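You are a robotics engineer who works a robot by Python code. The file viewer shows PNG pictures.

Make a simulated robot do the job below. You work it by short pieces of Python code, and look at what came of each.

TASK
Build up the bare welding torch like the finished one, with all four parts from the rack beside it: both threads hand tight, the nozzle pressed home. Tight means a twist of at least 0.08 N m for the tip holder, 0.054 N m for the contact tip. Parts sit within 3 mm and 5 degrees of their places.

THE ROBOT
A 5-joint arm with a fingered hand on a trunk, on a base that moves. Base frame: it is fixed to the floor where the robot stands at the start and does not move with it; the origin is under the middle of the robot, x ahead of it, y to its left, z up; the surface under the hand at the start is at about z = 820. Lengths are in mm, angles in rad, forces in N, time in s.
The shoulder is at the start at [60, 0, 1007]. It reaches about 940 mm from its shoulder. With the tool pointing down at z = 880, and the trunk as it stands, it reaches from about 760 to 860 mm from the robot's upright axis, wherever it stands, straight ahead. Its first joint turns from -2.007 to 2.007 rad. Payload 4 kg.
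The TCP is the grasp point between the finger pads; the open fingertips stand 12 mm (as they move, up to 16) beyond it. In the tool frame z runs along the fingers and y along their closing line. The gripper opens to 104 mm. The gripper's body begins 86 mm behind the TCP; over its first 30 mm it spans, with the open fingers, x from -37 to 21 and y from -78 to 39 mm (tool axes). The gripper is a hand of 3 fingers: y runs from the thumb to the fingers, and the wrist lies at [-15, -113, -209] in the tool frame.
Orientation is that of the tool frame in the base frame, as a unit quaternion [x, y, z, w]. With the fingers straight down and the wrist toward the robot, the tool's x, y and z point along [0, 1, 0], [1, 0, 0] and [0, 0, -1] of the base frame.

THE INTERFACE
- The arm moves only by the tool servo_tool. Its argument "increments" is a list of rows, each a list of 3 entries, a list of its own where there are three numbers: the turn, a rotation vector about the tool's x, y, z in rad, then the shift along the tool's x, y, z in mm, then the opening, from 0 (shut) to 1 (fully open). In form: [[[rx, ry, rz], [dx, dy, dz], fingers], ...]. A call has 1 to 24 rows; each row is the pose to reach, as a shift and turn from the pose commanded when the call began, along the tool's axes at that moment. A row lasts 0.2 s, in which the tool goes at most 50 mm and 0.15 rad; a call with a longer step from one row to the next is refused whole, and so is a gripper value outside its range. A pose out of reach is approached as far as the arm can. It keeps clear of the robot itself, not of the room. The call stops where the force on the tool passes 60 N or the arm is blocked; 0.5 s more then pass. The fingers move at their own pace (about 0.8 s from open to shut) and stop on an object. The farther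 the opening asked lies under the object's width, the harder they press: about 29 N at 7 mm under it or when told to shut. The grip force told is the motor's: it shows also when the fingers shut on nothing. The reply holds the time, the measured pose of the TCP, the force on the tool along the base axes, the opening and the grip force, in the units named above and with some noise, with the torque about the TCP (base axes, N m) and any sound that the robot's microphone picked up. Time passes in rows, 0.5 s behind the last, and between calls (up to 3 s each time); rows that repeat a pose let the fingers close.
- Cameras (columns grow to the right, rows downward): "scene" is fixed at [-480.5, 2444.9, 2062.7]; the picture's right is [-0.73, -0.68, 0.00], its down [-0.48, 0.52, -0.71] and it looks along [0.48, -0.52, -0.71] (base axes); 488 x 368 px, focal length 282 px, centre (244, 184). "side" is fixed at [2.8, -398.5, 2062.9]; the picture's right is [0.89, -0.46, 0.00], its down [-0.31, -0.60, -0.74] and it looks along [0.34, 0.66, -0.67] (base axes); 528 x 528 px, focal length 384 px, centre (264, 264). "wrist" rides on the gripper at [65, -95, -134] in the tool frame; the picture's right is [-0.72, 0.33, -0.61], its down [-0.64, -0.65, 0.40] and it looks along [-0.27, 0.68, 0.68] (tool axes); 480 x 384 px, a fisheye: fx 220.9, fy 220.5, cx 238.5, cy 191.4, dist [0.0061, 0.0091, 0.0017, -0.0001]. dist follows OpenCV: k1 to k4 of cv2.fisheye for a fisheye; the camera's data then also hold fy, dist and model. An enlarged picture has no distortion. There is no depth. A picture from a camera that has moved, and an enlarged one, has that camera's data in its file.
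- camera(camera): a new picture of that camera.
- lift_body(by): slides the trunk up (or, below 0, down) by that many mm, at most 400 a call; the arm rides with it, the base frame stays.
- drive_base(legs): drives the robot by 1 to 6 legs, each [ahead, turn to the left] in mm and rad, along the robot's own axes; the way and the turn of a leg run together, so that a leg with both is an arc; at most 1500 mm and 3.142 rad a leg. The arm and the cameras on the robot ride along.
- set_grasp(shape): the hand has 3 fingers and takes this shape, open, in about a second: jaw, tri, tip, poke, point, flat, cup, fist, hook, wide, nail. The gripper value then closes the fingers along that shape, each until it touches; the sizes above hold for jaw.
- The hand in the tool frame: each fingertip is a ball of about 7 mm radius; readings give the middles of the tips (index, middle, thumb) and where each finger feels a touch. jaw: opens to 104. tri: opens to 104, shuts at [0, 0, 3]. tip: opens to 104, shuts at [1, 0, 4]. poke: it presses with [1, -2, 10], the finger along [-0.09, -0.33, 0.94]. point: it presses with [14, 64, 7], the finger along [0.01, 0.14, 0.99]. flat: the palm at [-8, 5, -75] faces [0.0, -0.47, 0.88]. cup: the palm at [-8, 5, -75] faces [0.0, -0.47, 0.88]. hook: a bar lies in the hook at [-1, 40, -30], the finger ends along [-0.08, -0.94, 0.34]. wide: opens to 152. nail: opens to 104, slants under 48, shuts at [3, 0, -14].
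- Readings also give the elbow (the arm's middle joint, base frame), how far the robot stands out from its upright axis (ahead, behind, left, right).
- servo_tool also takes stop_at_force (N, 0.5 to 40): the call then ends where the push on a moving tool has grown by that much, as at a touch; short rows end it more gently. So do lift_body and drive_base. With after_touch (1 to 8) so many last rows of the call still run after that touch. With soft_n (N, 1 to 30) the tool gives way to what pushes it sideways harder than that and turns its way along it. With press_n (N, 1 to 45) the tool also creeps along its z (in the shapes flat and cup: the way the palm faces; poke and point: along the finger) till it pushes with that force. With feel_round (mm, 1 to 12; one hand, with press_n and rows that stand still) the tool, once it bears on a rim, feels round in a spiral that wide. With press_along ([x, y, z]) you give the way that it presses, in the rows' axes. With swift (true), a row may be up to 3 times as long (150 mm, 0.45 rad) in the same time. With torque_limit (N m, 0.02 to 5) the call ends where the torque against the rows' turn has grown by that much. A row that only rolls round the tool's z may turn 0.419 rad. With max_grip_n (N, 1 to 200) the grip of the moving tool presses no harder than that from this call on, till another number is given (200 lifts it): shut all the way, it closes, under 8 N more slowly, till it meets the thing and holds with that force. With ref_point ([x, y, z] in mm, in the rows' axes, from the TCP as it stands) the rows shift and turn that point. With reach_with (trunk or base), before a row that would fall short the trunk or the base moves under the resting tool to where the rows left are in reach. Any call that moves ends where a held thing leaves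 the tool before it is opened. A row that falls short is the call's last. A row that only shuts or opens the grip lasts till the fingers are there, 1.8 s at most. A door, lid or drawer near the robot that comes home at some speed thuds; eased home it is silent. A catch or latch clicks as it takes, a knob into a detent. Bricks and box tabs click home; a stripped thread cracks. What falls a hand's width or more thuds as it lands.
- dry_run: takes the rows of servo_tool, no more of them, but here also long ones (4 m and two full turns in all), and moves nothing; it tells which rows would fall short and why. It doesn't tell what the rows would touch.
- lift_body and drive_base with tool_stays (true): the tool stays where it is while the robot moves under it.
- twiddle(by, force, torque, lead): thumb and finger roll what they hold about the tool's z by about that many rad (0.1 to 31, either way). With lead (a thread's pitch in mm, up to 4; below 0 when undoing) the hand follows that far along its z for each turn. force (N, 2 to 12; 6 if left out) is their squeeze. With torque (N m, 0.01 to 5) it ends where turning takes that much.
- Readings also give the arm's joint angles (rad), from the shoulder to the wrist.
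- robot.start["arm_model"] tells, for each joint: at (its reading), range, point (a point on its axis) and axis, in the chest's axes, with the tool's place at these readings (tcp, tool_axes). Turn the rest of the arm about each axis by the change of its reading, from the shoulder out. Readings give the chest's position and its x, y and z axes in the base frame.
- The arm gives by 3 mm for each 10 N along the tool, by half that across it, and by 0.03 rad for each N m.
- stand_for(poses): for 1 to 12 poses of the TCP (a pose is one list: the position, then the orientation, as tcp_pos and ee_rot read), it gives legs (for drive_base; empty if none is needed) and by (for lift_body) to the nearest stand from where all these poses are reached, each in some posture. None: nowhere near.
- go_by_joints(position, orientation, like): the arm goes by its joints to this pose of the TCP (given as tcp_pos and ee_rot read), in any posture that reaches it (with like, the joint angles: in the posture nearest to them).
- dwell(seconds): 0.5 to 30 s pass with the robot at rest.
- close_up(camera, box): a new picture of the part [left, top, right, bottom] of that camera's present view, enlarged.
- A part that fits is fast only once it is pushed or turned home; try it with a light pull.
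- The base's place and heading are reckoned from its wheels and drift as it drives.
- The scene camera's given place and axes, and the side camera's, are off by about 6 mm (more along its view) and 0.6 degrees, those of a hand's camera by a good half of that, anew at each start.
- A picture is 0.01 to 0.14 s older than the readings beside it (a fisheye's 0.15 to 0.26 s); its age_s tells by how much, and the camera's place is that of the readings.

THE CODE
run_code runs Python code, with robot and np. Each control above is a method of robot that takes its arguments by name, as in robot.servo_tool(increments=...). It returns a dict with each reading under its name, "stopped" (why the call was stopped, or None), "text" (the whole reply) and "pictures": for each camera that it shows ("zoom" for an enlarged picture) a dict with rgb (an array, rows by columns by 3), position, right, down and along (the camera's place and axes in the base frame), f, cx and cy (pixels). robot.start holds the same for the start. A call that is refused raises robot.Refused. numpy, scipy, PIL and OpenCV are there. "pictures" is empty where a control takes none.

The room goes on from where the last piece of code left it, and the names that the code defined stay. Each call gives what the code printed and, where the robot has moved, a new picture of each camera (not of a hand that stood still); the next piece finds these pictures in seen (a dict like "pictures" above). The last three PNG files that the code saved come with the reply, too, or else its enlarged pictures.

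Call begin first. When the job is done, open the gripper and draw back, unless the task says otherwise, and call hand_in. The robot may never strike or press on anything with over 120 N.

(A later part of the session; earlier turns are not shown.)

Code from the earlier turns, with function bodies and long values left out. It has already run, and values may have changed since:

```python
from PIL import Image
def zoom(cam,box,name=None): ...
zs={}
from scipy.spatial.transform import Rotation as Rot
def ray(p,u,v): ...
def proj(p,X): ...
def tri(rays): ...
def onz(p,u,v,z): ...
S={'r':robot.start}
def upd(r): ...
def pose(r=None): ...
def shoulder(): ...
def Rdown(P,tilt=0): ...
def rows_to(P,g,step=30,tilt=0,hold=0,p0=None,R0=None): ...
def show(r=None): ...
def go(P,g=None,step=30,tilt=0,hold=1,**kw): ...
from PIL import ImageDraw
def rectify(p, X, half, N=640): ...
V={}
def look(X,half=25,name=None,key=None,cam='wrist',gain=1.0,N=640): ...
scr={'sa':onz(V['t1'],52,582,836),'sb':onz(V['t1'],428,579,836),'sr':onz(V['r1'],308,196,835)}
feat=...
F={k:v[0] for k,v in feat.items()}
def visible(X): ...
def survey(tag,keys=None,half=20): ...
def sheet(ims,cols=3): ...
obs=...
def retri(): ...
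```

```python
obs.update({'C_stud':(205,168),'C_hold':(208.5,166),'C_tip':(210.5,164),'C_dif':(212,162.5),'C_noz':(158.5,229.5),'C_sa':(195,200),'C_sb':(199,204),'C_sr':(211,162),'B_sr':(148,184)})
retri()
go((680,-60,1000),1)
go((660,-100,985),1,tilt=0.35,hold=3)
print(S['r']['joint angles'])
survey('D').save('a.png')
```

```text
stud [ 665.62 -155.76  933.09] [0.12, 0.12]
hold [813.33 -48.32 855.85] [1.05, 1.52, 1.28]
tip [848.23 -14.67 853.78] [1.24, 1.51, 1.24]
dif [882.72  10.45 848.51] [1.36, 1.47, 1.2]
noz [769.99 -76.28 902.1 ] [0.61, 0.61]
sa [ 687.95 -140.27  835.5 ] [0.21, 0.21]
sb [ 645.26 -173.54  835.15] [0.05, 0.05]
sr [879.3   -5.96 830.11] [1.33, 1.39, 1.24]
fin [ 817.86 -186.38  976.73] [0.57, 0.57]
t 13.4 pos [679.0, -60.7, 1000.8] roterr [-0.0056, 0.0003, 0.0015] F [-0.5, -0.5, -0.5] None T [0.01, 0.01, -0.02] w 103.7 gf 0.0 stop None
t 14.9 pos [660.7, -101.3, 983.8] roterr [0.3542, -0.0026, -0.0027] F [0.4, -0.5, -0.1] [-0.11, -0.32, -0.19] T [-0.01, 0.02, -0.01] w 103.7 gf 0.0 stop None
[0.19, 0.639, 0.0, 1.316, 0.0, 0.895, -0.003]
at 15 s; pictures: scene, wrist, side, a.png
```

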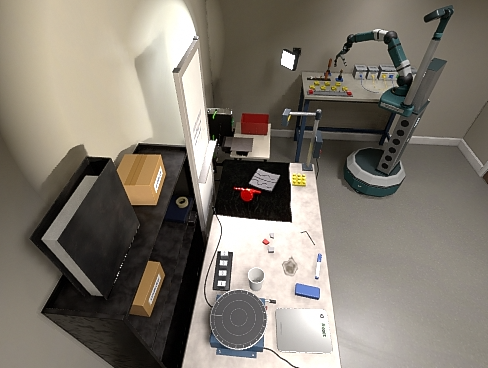

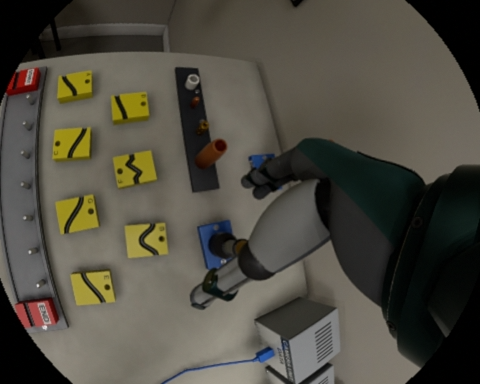

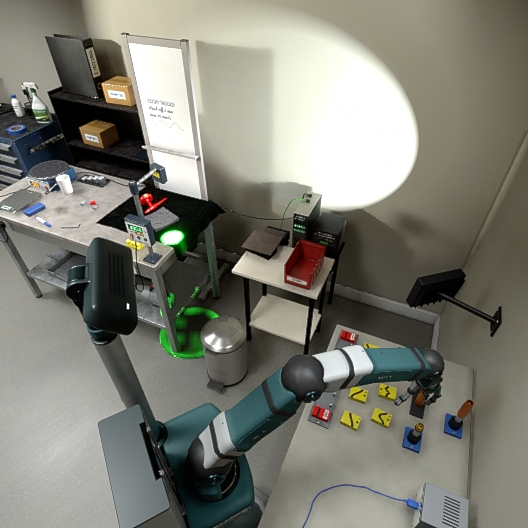

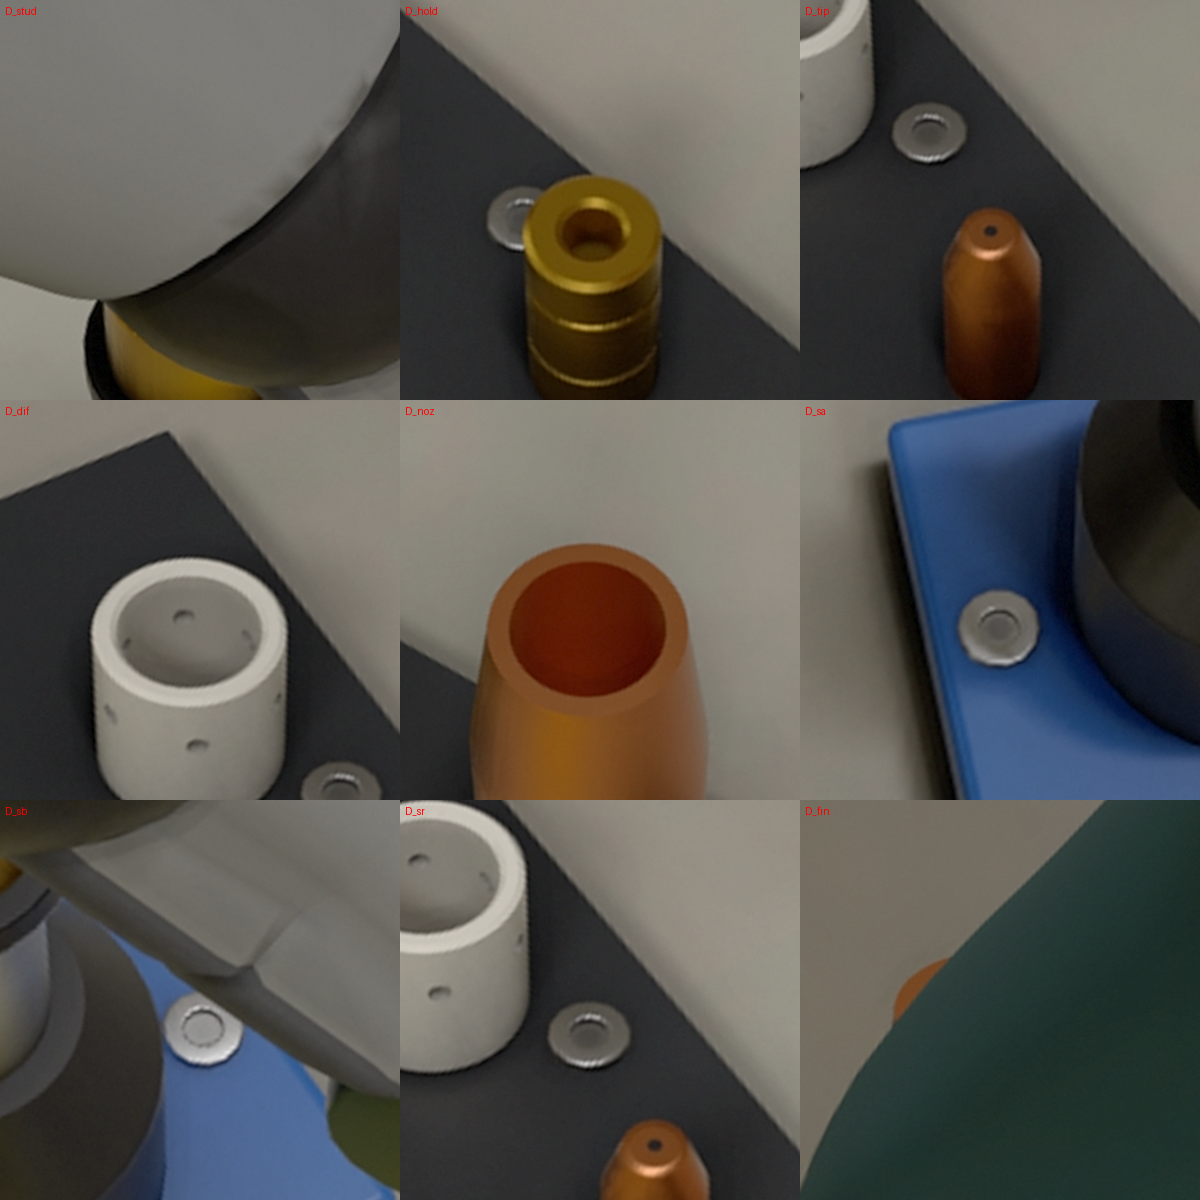

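```python
obs.update({'D_hold':(192.5,229.5),'D_tip':(190.5,231),'D_dif':(189.5,231.5),'D_noz':(187.5,229),'D_sa':(199,226.5),'D_sb':(203,227),'D_sr':(189,231.5)})
retri()
go((670,-80,1010),1)
ax=np.array([0,0.6019,0.7986]);W=np.array([-15.2,-113,-209.])
def roll(a):
    n=int(np.ceil(abs(a)/0.12));rows=[]
    for i in range(1,n+1):
        Rr=Rot.from_rotvec(ax*a*i/n);rows.append([list(ax*a*i/n),list(W-Rr.apply(W)),S['g']])
    r=upd(robot.servo_tool(increments=rows+[rows[-1]]*3));show();print(r['joint angles'])
roll(0.5)
survey('E').save('a.png')
roll(-1.0)
survey('G').save('b.png')
roll(0.5)
```

```text
stud [ 665.62 -155.76  933.09] [0.12, 0.12]
hold [811.94 -47.88 856.49] [1.34, 1.61, 1.63, 2.17]
tip [846.52 -14.42 854.52] [1.5, 1.66, 1.6, 2.3]
dif [880.68  10.54 849.4 ] [1.64, 1.65, 1.56, 2.34]
noz [767.49 -74.98 903.77] [1.59, 0.84, 1.62]
sa [ 686.93 -138.62  837.11] [1.31, 0.35, 1.53]
sb [ 644.75 -171.74  836.46] [1.3, 0.38, 1.64]
sr [877.3   -5.73 831.09] [1.56, 1.62, 1.6, 2.35]
fin [ 817.86 -186.38  976.73] [0.57, 0.57]
t 16.2 pos [669.2, -78.6, 1010.0] roterr [0.0013, -0.0015, 0.0003] F [-0.6, -0.3, -0.3] None T [-0.01, 0.04, 0.01] w 103.7 gf 0.1 stop None
t 17.9 pos [683.6, -64.7, 1016.9] roterr [-0.0039, 0.2984, 0.4246] F [0.3, 0.5, 0.2] [-0.1, -0.24, 0.4] T [-0.02, 0.02, 0.01] w 103.7 gf 0.0 stop None
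[0.154, 0.429, 0.0, 1.651, 0.0, 0.417, 0.499]
t 20.4 pos [665.3, -96.4, 1007.3] roterr [-0.0061, -0.3026, -0.4299] F [0.5, -0.3, -0.1] [-0.05, 0.14, 0.0] T [0.02, 0.01, -0.01] w 103.7 gf 0.1 stop None
[0.154, 0.426, 0.0, 1.656, 0.0, 0.414, -0.503]
t 22.1 pos [670.4, -78.1, 1009.9] roterr [0.0028, -0.0002, 0.0041] F [-0.3, 0.4, -0.7] [0.1, -0.08, 0.18] T [-0.01, -0.01, -0.02] w 103.7 gf 0.1 stop None
[0.154, 0.428, 0.0, 1.653, 0.0, 0.417, 0.002]
at 22 s; pictures: scene, wrist, side, a.png, b.png
```

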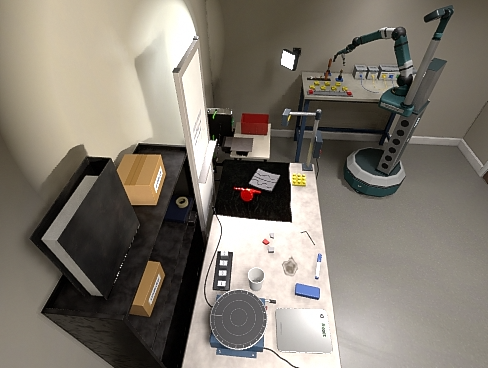

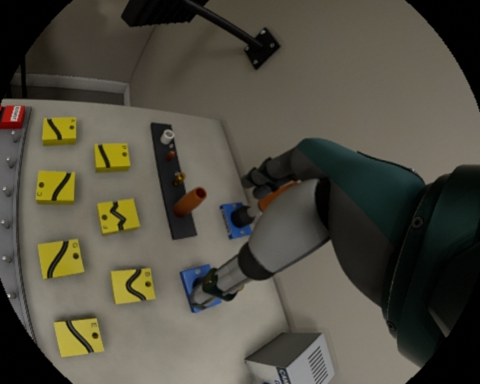

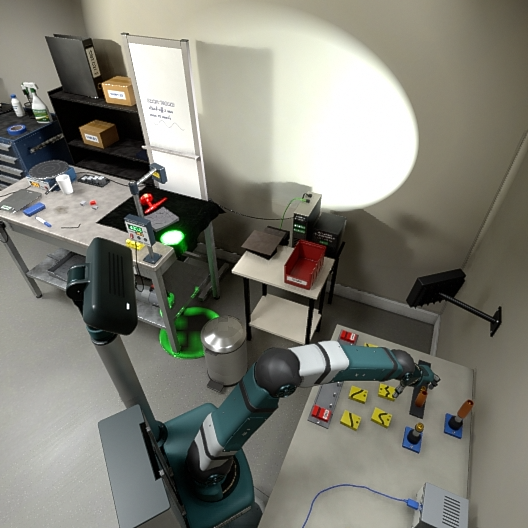

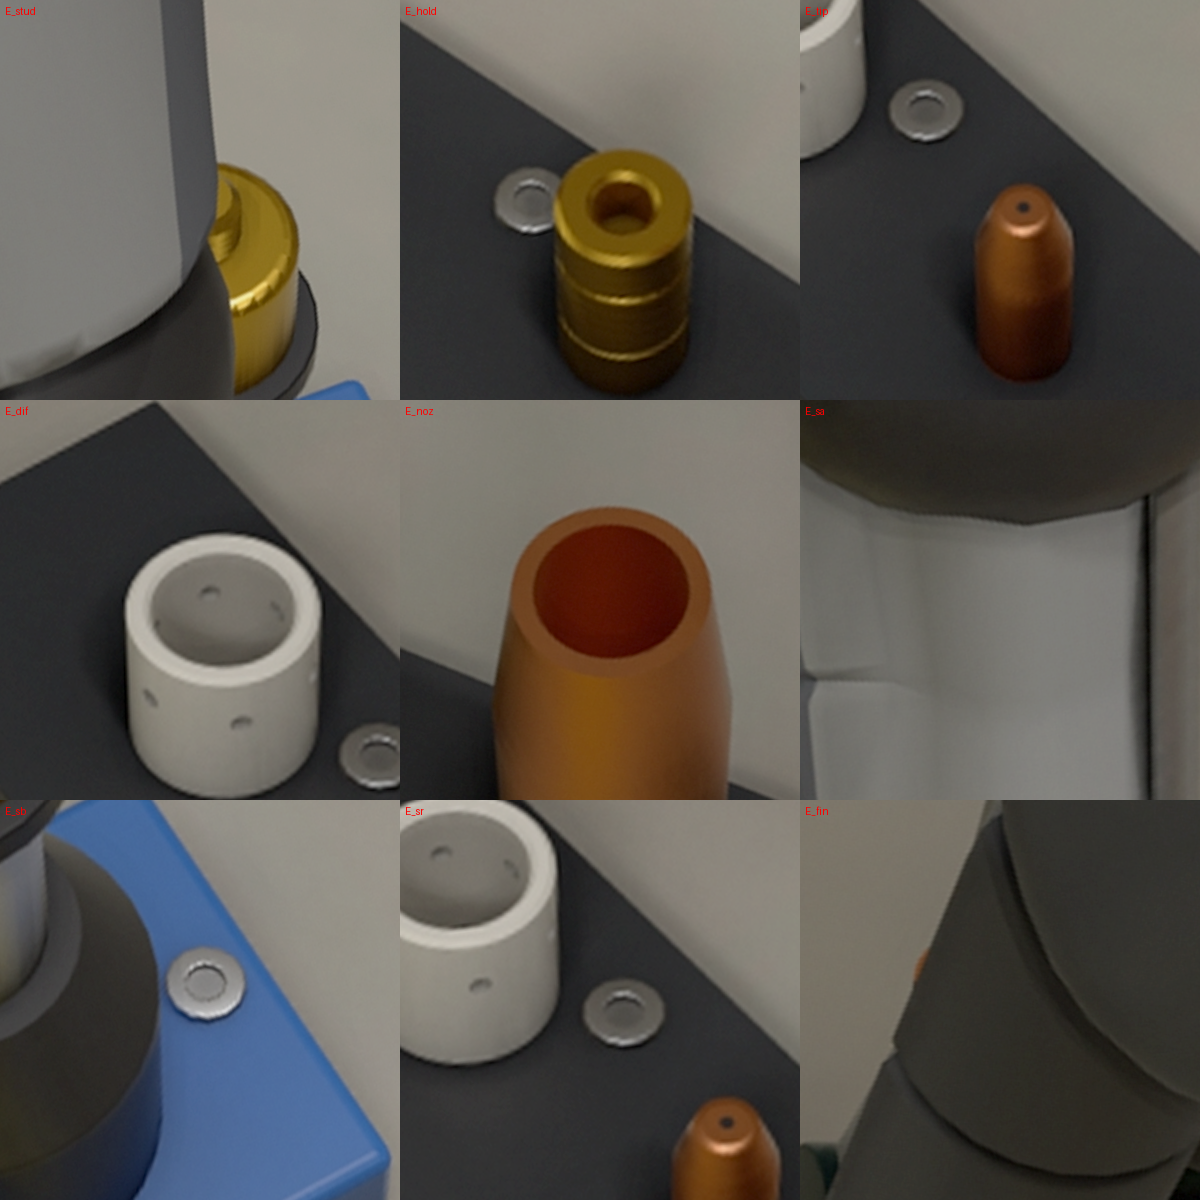

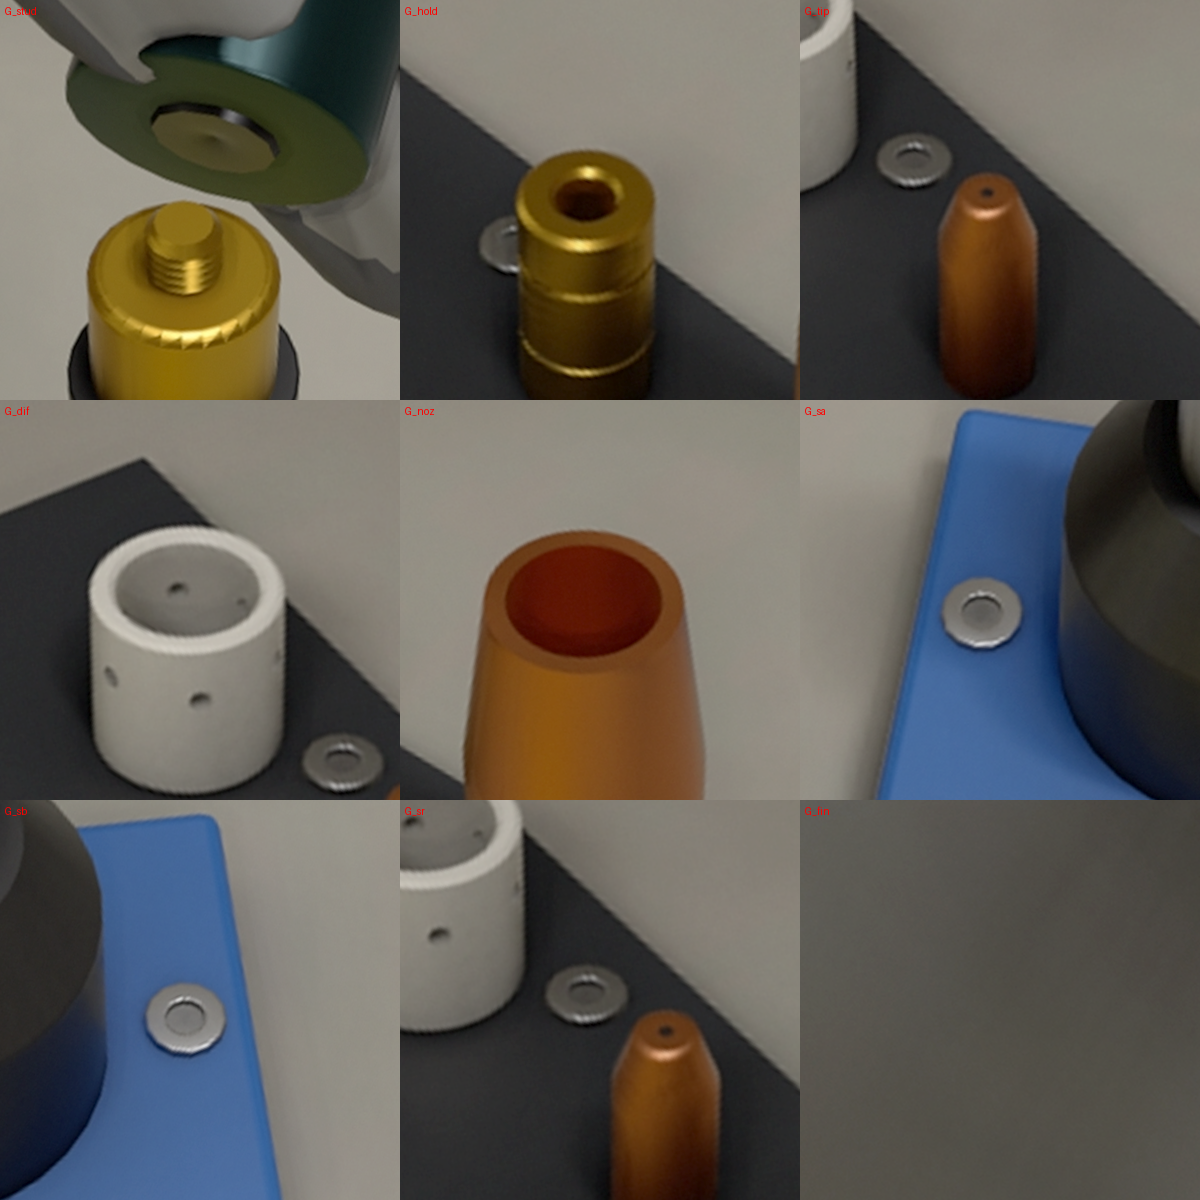

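```python
obs.update({'E_hold':(224,201),'E_tip':(223,207),'E_dif':(223,210),'E_noz':(211.5,191.5),'E_sb':(206,182.5),'E_sr':(224,209),
'G_stud':(184,225),'G_hold':(186,195),'G_tip':(187.5,192),'G_dif':(187.5,190),'G_noz':(183.5,201),'G_sa':(182,209),'G_sb':(185.5,216),'G_sr':(187,190.5)})
from scipy.optimize import least_squares
def corr(v,c):
    Rs=v['Rs'];M=Rs.T@Rot.from_rotvec(c[:3]).as_matrix()@Rs
    w=dict(v);w['position']=v['position']+Rs.T@c[3:6]
    for k in('right','down','along'): w[k]=M@v[k]
    return w
def bundle(perview=0.0,verbose=True):
    keys=[k for k in F if sum(o.split('_')[1]==k for o in obs)>1]
    views=sorted({o.split('_')[0] for o in obs})
    def res(x):
        c=x[:6];P=x[6:6+3*len(keys)].reshape(-1,3);pv=x[6+3*len(keys):].reshape(-1,6);out=[]
        for o in obs:
            t,k=o.split('_')
            if k not in keys: continue
            v=corr(V[o],c+pv[views.index(t)]*perview)
            out+=list((proj(v,P[keys.index(k)])-obs[o])*V[o]['D']/V[o]['f']/0.1)
        return np.r_[out,c[:3]/0.007,c[3:]/3.5,(pv/np.array([.001]*3+[.3]*3)).ravel()]
    x0=np.r_[np.zeros(6),np.concatenate([F[k] for k in keys]),np.zeros(6*len(views))]
    s=least_squares(res,x0,x_scale='jac');C=np.linalg.inv(s.jac.T@s.jac);sd=np.sqrt(np.diag(C))
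    n=2*sum(o.split('_')[1] in keys for o in obs)
    print('rms mm',0.1*np.sqrt(np.mean(s.fun[:n]**2)),'cal',np.round(s.x[:6],4).tolist(),np.round(sd[:6],4).tolist())
    P=s.x[6:6+3*len(keys)].reshape(-1,3)
    if verbose:
        for i,k in enumerate(keys): print(k,P[i],sd[6+3*i:9+3*i])
        print((s.x[6+3*len(keys):].reshape(-1,6)*perview*[1000,1000,1000,1,1,1]))
    return s.x[:6],dict(zip(keys,P))
c0,P0=bundle(0)
c1,P1=bundle(1)
```

```text
rms mm 0.3559785563341541 cal [0.0053, -0.0117, 0.0034, 2.3358, 4.8793, -3.9915] [0.0004, 0.0004, 0.0003, 0.1672, 0.1642, 0.0971]
stud [ 661.01 -155.71  932.05] [0.13 0.16 0.21]
hold [806.95 -46.77 857.47] [0.14 0.07 0.18]
tip [841.66 -13.07 855.54] [0.17 0.07 0.2 ]
dif [876.18  12.21 850.26] [0.21 0.07 0.21]
noz [764.18 -74.61 902.73] [0.16 0.09 0.2 ]
sa [ 682.26 -137.75  836.72] [0.11 0.12 0.25]
sb [ 640.18 -171.13  835.76] [0.09 0.14 0.25]
sr [872.63  -3.94 831.96] [0.19 0.07 0.21]
fin [ 812.25 -185.11  977.73] [0.19 0.2  0.17]
[[0. 0. 0. 0. 0. 0.]
 [0. 0. 0. 0. 0. 0.]
 [0. 0. 0. 0. 0. 0.]
 [0. 0. 0. 0. 0. 0.]
 [0. 0. 0. 0. 0. 0.]
 [0. 0. 0. 0. 0. 0.]]
rms mm 0.04722414775281546 cal [0.001, -0.008, -0.0012, 0.7175, 3.8748, -4.7307] [0.0017, 0.0015, 0.002, 0.6133, 0.5557, 0.831]
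stud [ 660.49 -155.2   931.78] [0.62 0.64 0.85]
hold [806.56 -46.81 856.25] [0.78 0.62 0.94]
tip [841.49 -13.03 853.9 ] [0.88 0.65 0.98]
dif [876.19  12.29 848.28] [1.   0.69 1.04]
noz [764.49 -74.6  901.14] [0.68 0.59 0.85]
sa [ 682.06 -138.59  835.  ] [0.67 0.67 1.02]
sb [ 639.5  -172.05  834.63] [0.67 0.74 1.05]
sr [872.52  -4.05 830.05] [1.   0.68 1.09]
fin [ 810.9  -184.07  978.38] [0.74 0.7  0.86]
[[ 0.    0.48  0.78 -0.3   0.22  0.5 ]
 [-0.82 -0.2  -0.76  0.05  0.13 -0.31]
 [ 0.18 -0.83  0.68 -0.46 -0.38  0.17]
 [-0.23  1.67  0.17  0.55  0.12 -0.31]
 [ 0.06  0.06  1.    0.22  0.1  -0.07]
 [ 0.83 -1.35 -1.9  -0.05 -0.16 -0.01]]
at 22 s; pictures: none, as the robot has not moved
```

```python
CAL=c1*0.5+c0*0.5
r=upd(robot.set_grasp(shape='tip'));print(r['text'])
def toolR(v):
    # tool pose from camera axes (more digits)
    return pose(v['r'])
def grip(g,n=5,**kw):
    S['g']=g
    r=upd(robot.servo_tool(increments=[[[0,0,0],[0,0,0],g]]*n,**kw));show();print(r['fingertips'],[ (k,r[k]) for k in r if 'touch' in k or 'sound' in k]);return r
def draw_ball(im,v,X,rad,col):
    uv=proj(v,X);D=np.linalg.norm(X-v['position']);rr=rad/D*v['f']
    ImageDraw.Draw(im).ellipse([uv[0]-rr,uv[1]-rr,uv[0]+rr,uv[1]+rr],outline=col)
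ims=[]
for g in (0.3,0.14,0.0):
    grip(g,max_grip_n=8)
    p,R=pose()
    v=look(p,35,gain=1.6,N=640,key=f'fing{g}')
    im=Image.fromarray(v['rgb'])
    for c,col in ((np.zeros(6),'red'),(c0,'lime'),(c1,'cyan')):
        for t in S['r']['fingertips']: draw_ball(im,corr(v,c),p+R.apply(t),7,col)
    ims.append(im)
for im,n in zip(ims,'abc'): im.save(n+'.png')
```

```text
clock: 23.0
tcp_pos: [670.5, -78.2, 1010.0]
ee_rot: [0.759, 0.651, -0.001, -0.001]
contact_force: [0.2, 0.6, 0.5]
wrist_torque: [0.0, 0.0, 0.02]
width: 103.2
gripper_force: 0.0
shape: tip
fingertips: [[0.7, 58.4, 2.4], [-9.0, -3.9, -46.1], [-0.4, -58.4, 2.6]]
joint angles: [0.154, 0.428, 0.0, 1.653, 0.0, 0.417, 0.0]
elbow: [233.4, -26.2, 1359.6]
trunk travel left (down, up): [-580.0, 410.0]
robot x, y, heading: [-0.1, 1.0, -0.002]
stands out: [738.0, 286.0, 326.0, 326.0]
chest position: [-0.3, -0.2, 1066.6]
chest axes: [[1.0, 0.0, 0.0], [0.0, 1.0, -0.0001], [0.0, 0.0001, 1.0]]
t 25.4 pos [670.5, -78.2, 1009.9] roterr [0.0028, -0.0002, 0.0012] F [1.9, 0.6, 0.4] [0.06, -0.04, 0.13] T [-0.02, -0.01, 0.0] w 34.0 gf 0.0 stop None
[[0.3, 21.1, 3.8], [-8.8, -4.3, -47.1], [0.2, -24.3, 2.4]] []
t 27.6 pos [670.5, -78.2, 1010.0] roterr [0.0028, -0.0002, 0.0012] F [-0.7, 0.2, -0.3] [-0.02, -0.09, 0.1] T [-0.01, -0.03, -0.03] w 13.5 gf 0.0 stop None
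[[0.2, 14.8, 4.1], [-8.8, -4.3, -47.1], [-0.3, -14.8, 2.5]] []
t 29.5 pos [670.5, -78.2, 1010.0] roterr [0.0028, -0.0002, 0.0012] F [0.7, 0.4, 0.2] [0.27, 0.18, -0.07] T [-0.04, 0.01, -0.01] w 0.1 gf 8.0 stop None
[[1.7, 1.6, 3.3], [-8.6, -3.5, -56.1], [-0.9, -8.3, 2.9]] []
at 31 s; pictures: scene, wrist, side, a.png, b.png, c.png
```

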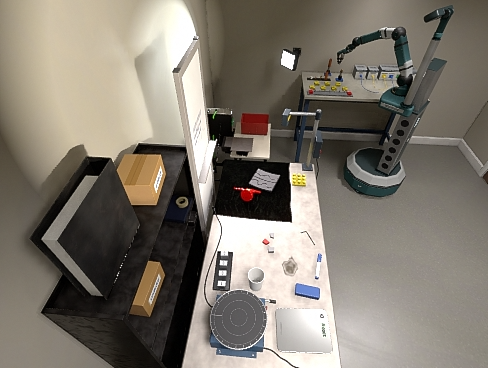

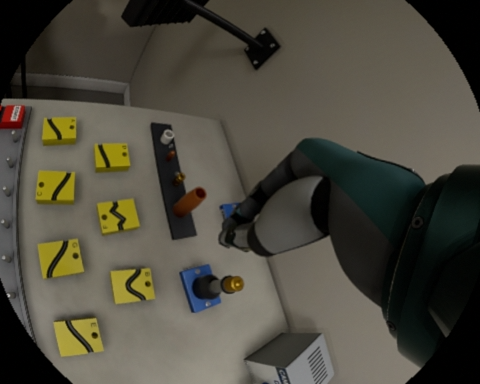

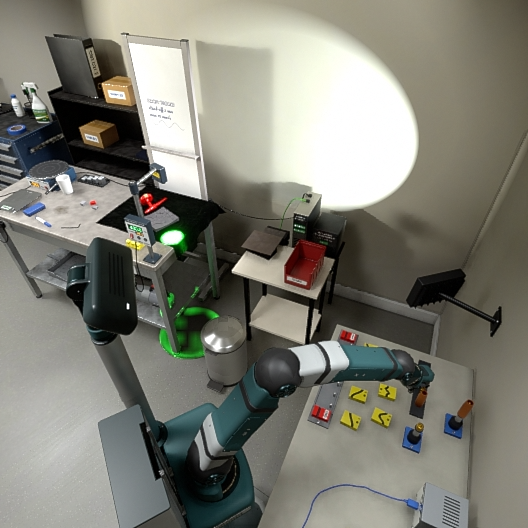

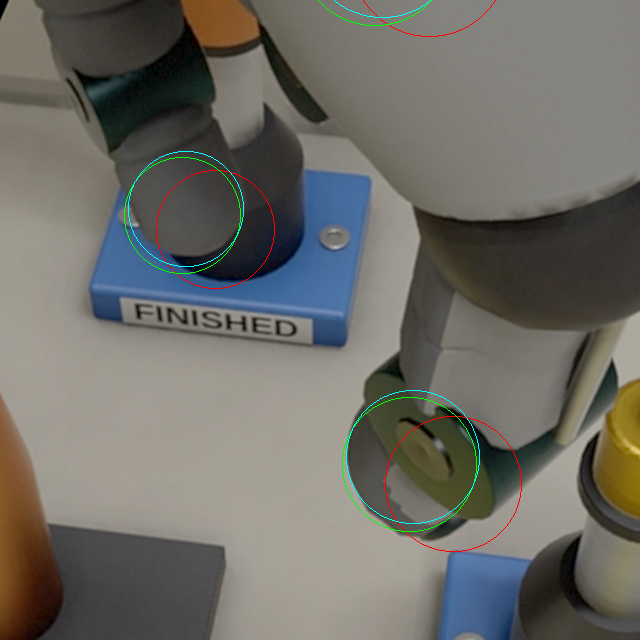

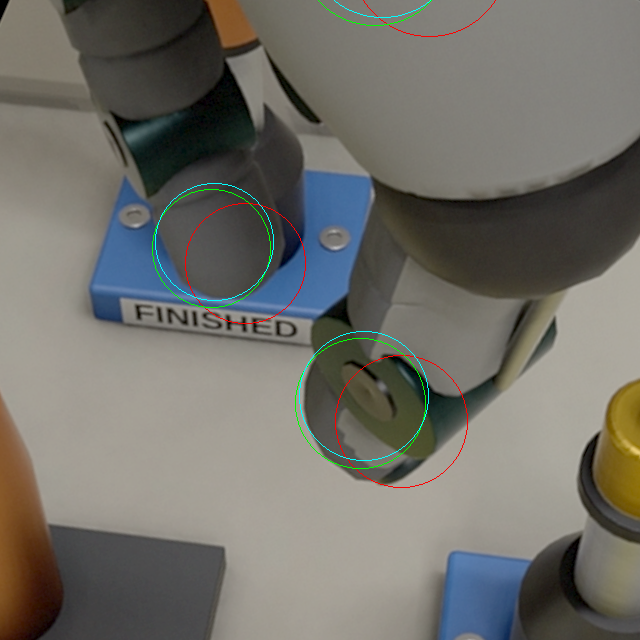

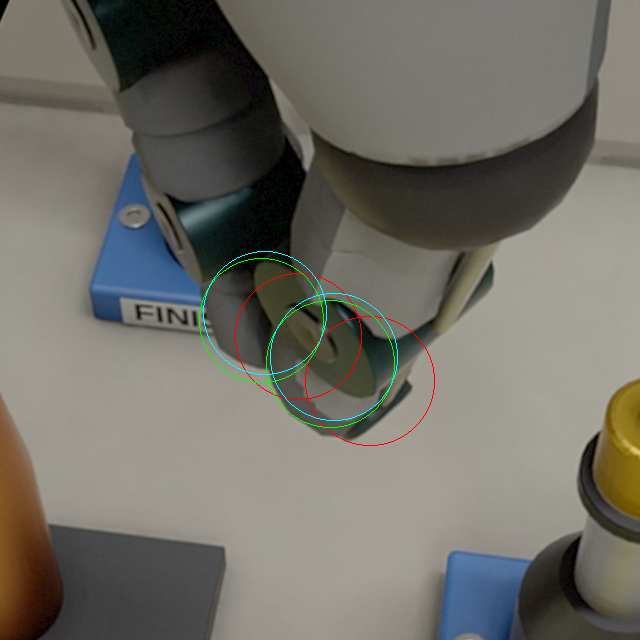

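```python
def rings(v,xy,zr,im=None,col='cyan',c=None,scale=1,axis=None):
    vc=corr(v,CAL if c is None else c) if v.get('cam','wrist')=='wrist' else v
    if im is None: im=Image.fromarray(v['rgb']).resize((v['rgb'].shape[1]*scale,v['rgb'].shape[0]*scale),Image.BICUBIC)
    d=ImageDraw.Draw(im)
    for z,rad in zr:
        for a in np.linspace(0,2*np.pi,48,endpoint=False):
            u=(proj(vc,[xy[0]+rad*np.cos(a),xy[1]+rad*np.sin(a),z])+.5)*scale-.5
            d.ellipse([u[0]-.7,u[1]-.7,u[0]+.7,u[1]+.7],fill=col)
    return im
def cz(key,u,v,z,c=None): return onz(corr(V[key],CAL if c is None else c),u,v,z)
P={k:(P0[k]+P1[k])/2 for k in P0}
def lock(key,z):  # xy from this view's own pick
    return cz(key,*obs[key],z)
ims=[rings(V['C_stud'],lock('C_stud',932),[(932,3),(931,4),(924,4),(924,9),(923,10),(908,10),(908,12)],scale=2),
rings(V['C_hold'],lock('C_hold',856.5),[(856.5,3.7),(855.7,7),(830,7)],scale=2),
rings(V['C_tip'],lock('C_tip',854.5),[(854.5,2.5),(848,5),(830,5)],scale=2),
rings(V['C_dif'],lock('C_dif',849),[(849,7.5),(849,10),(830,10)],scale=2)]
sheet(ims,2).save('a.png')
ims=[rings(V['r1'],P['noz'],[(902,8),(902,10),(880,12),(830,12)]),
rings(V['f1'],P['fin'],[(978,2.5),(981,8),(981,10),(908,12)]),
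rings(V['t1'],P['stud'],[(932,3),(924,9),(908,10),(908,12)])]
sheet(ims,2).save('b.png')
```

```text
at 31 s; pictures: a.png, b.png
```

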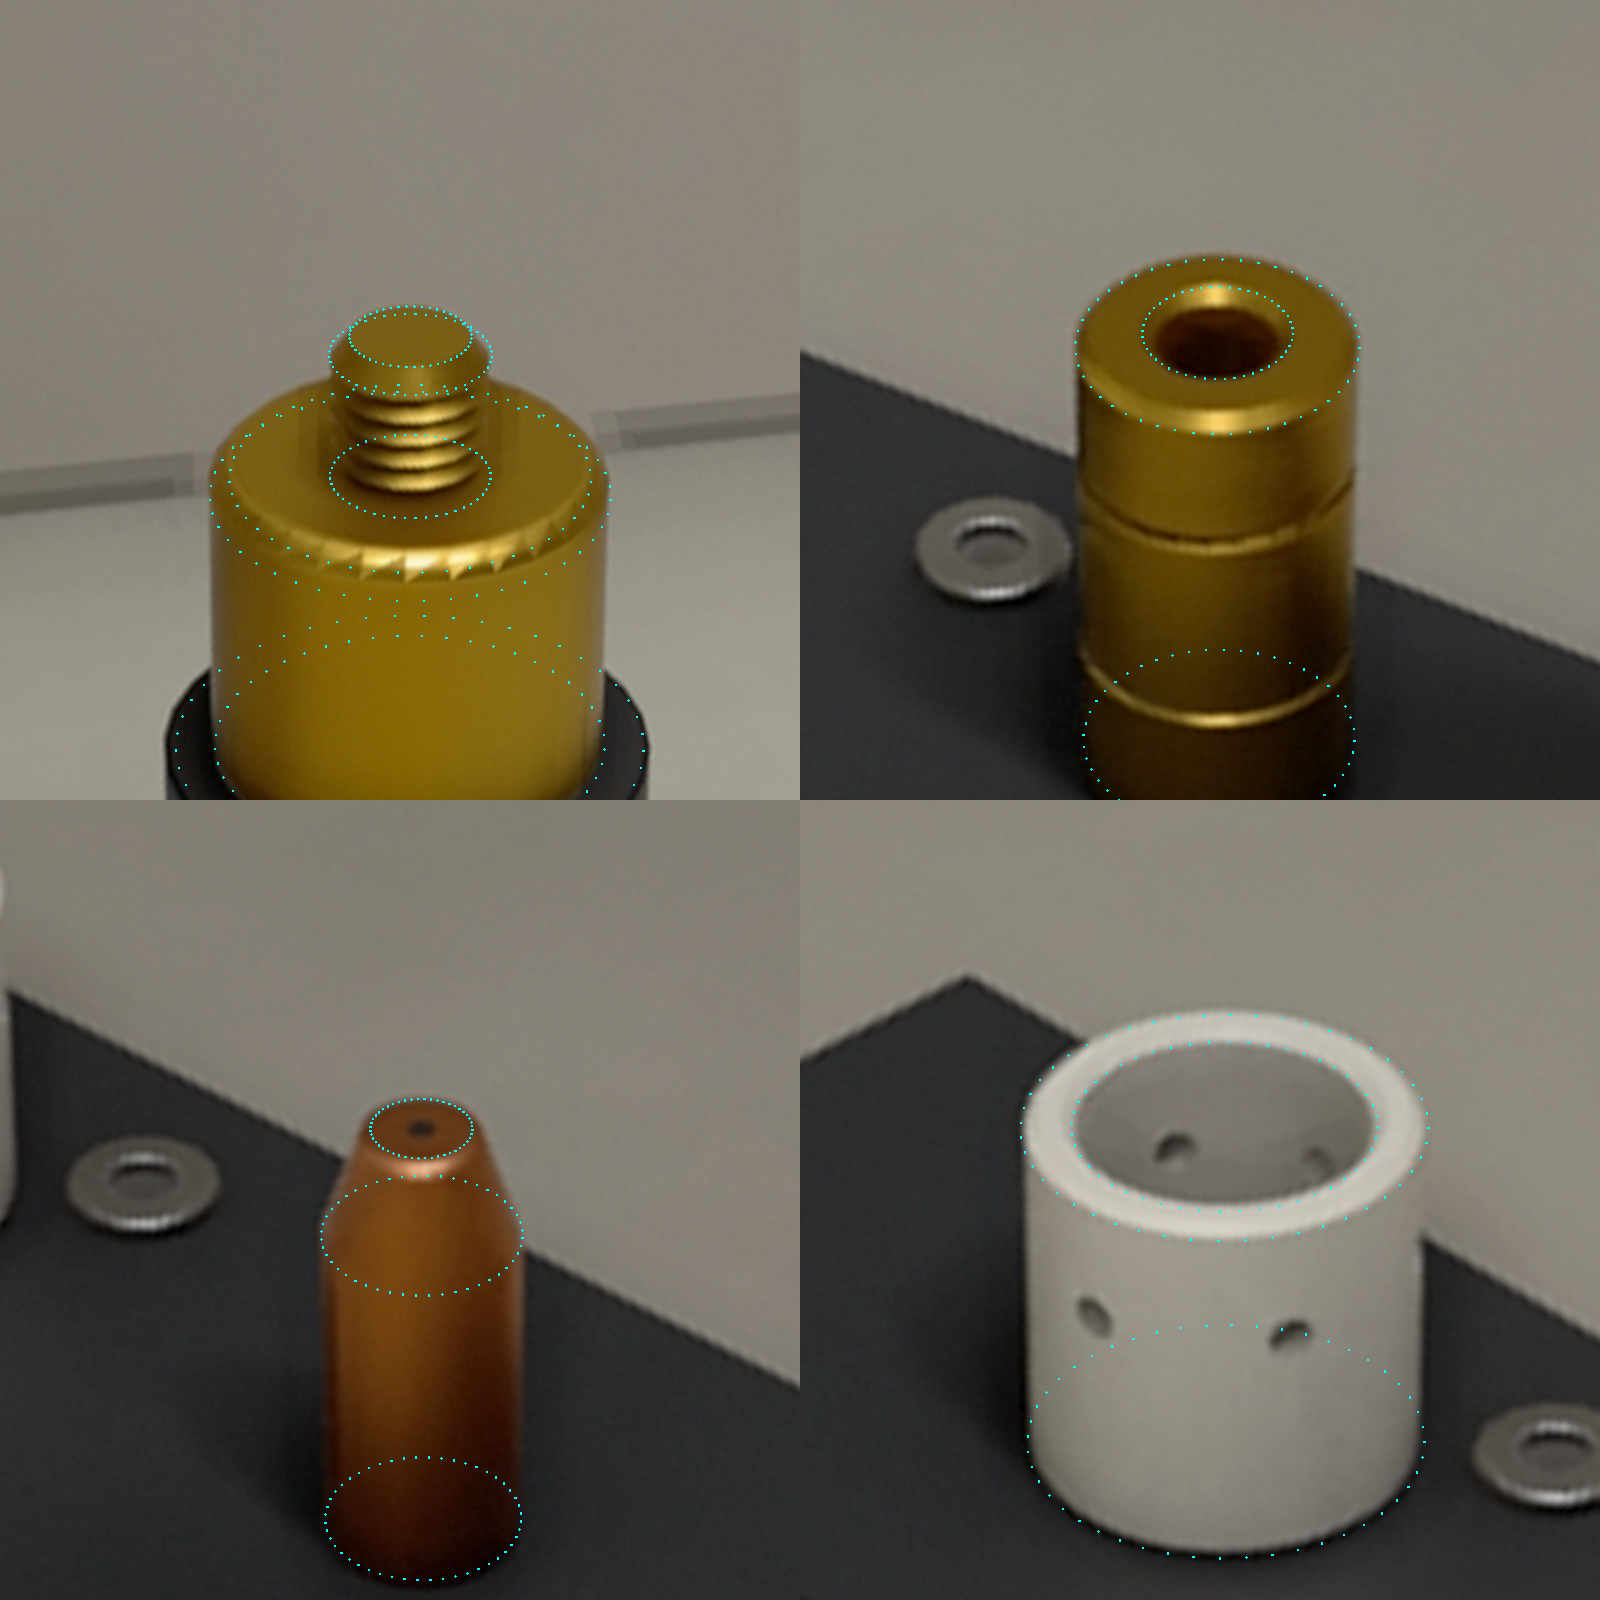

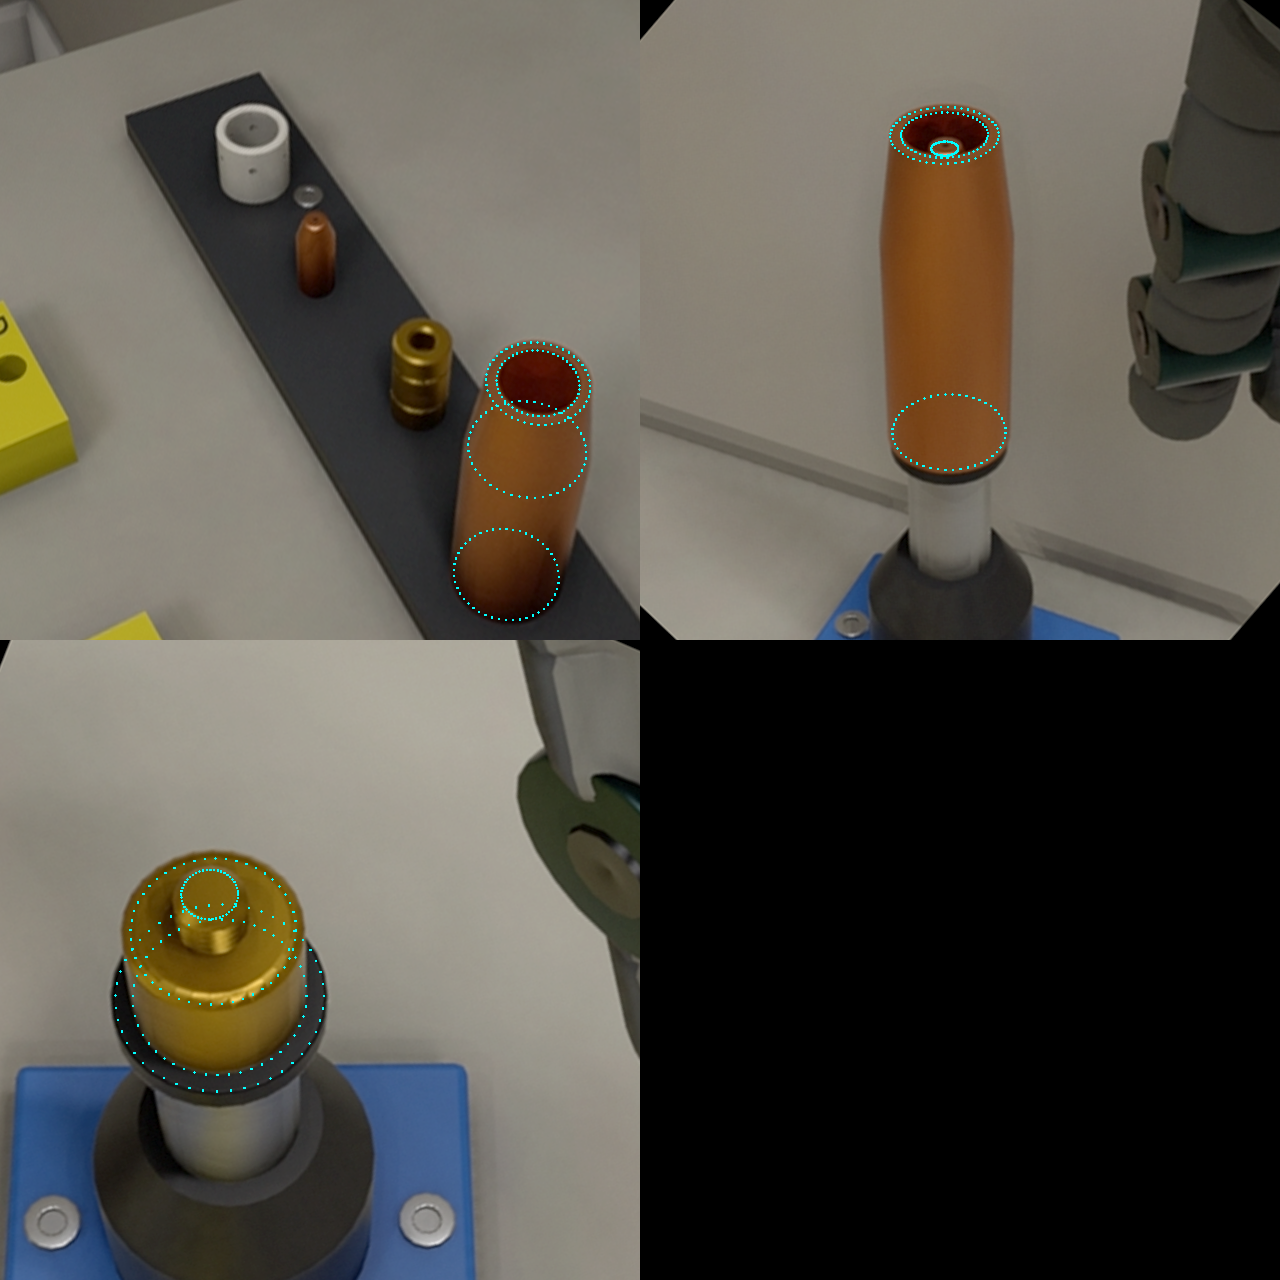

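```python
def fine(P,g=None,tol=0.25,n=5,gain=0.8,**kw):
    P=np.array(P,float)
    if g is None: g=S['g']
    for i in range(n):
        p,R=pose();e=P-p;dr=(R.inv()*Rdown(P)).as_rotvec()
        if np.abs(e).max()<tol and np.abs(dr).max()<0.004: break
        row=[list(dr*gain),list(R.inv().apply(e)*gain),g]
        r=upd(robot.servo_tool(increments=[row]*3,**kw));show()
        if r['stopped']: break
def tcp_for(xy,z,off=(0.3,0)):
    R=Rdown([xy[0],xy[1],z]);o=R.apply([off[0],off[1],0]);return np.array([xy[0]-o[0],xy[1]-o[1],z])
grip(0.3)
print(P)
go((740,-45,975))
go(tcp_for(P['hold'],930))
fine(tcp_for(P['hold'],930))
go(tcp_for(P['hold'],880),step=10,stop_at_force=4)
fine(tcp_for(P['hold'],880))
v=look(P['hold']+[0,0,5],40,key='h1',gain=1.5)
im=rings(v,P['hold'],[(P['hold'][2],3.7),(P['hold'][2]-.8,7),(829,7)]);im.save('a.png')
look(P['hold']+[0,0,50],90,'b.png',cam='scene',gain=1.3)
look(P['hold']+[0,0,50],90,'c.png',cam='side',gain=1.3)
```

```text
t 32.8 pos [670.5, -78.2, 1010.0] roterr [0.0028, -0.0002, 0.0012] F [-0.6, -0.7, 0.1] [-0.07, 0.04, 0.01] T [-0.02, 0.0, 0.0] w 30.1 gf 0.0 stop None
[[-0.2, 22.3, 3.4], [-8.1, -3.8, -46.9], [0.1, -24.3, 2.6]] []
{'stud': array([ 660.75, -155.45,  931.91]), 'hold': array([806.76, -46.79, 856.86]), 'tip': array([841.57, -13.05, 854.72]), 'dif': array([876.19,  12.25, 849.27]), 'noz': array([764.34, -74.61, 901.93]), 'sa': array([ 682.16, -138.17,  835.86]), 'sb': array([ 639.84, -171.59,  835.19]), 'sr': array([872.57,  -3.99, 831.01]), 'fin': array([ 811.58, -184.59,  978.05])}
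t 34.1 pos [739.7, -45.3, 975.1] roterr [-0.0042, 0.0016, 0.0006] F [0.5, -0.6, -0.8] None T [0.02, 0.01, -0.01] w 30.1 gf 0.0 stop None
t 35.2 pos [806.9, -46.8, 930.4] roterr [0.0015, 0.0014, 0.0009] F [-0.1, -0.3, 0.4] None T [-0.01, 0.0, -0.04] w 30.1 gf 0.0 stop None
t 35.9 pos [806.0, -47.9, 930.1] roterr [-0.0014, 0.0015, -0.0007] F [0.1, -0.8, 0.8] [-0.08, 0.05, 0.08] T [0.03, 0.02, -0.02] w 30.1 gf 0.0 stop None
t 36.6 pos [808.0, -46.5, 929.2] roterr [0.0028, -0.0001, -0.0014] F [0.4, -0.4, 0.1] [0.2, -0.17, -0.13] T [-0.01, 0.02, 0.03] w 30.1 gf 0.0 stop None
t 37.3 pos [805.7, -46.8, 929.4] roterr [0.0028, -0.0001, -0.0021] F [-0.1, -0.1, -0.7] [0.18, 0.03, -0.15] T [0.01, -0.02, 0.0] w 30.1 gf 0.1 stop None
t 38.0 pos [806.7, -48.1, 930.4] roterr [0.0027, -0.0029, -0.0037] F [0.6, 0.0, -0.2] [-0.69, -0.29, 0.22] T [0.0, 0.02, 0.0] w 30.1 gf 0.1 stop None
t 38.7 pos [806.7, -48.1, 930.3] roterr [0.0027, -0.0029, -0.0037] F [0.3, 0.5, -0.2] [0.04, -0.16, -0.1] T [0.02, -0.02, -0.02] w 30.1 gf 0.1 stop None
t 41.1 pos [809.2, -46.3, 880.4] roterr [-0.0042, 0.0016, 0.0018] F [-0.2, -0.6, 1.2] None T [-0.02, 0.01, -0.01] w 30.1 gf 0.0 stop None
t 41.8 pos [806.6, -46.4, 879.4] roterr [-0.0042, 0.0016, 0.0014] F [0.6, 0.6, -0.1] [-0.48, -0.01, 0.05] T [-0.03, -0.02, 0.0] w 30.1 gf 0.1 stop None
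t 42.5 pos [805.5, -46.3, 879.4] roterr [-0.0014, 0.0015, 0.0042] F [0.1, 0.6, 0.3] [0.09, -0.35, -0.26] T [0.01, 0.01, 0.03] w 30.1 gf 0.0 stop None
t 43.2 pos [807.7, -46.4, 879.3] roterr [-0.0042, 0.0016, 0.0043] F [0.0, 0.6, -0.3] [0.25, -0.19, -0.02] T [0.03, 0.02, 0.0] w 30.1 gf 0.1 stop None
t 43.9 pos [805.4, -47.8, 881.1] roterr [0.0071, 0.0011, 0.0022] F [0.0, -0.2, -0.1] [0.24, -0.14, 0.02] T [0.03, -0.03, -0.03] w 30.1 gf 0.0 stop None
t 44.7 pos [808.3, -46.4, 881.7] roterr [0.0014, -0.0015, 0.0016] F [0.3, -0.6, 0.0] [0.2, -0.15, -0.16] T [0.0, -0.04, 0.02] w 30.1 gf 0.1 stop None
at 45 s; pictures: scene, wrist, side, a.png, b.png, c.png
```

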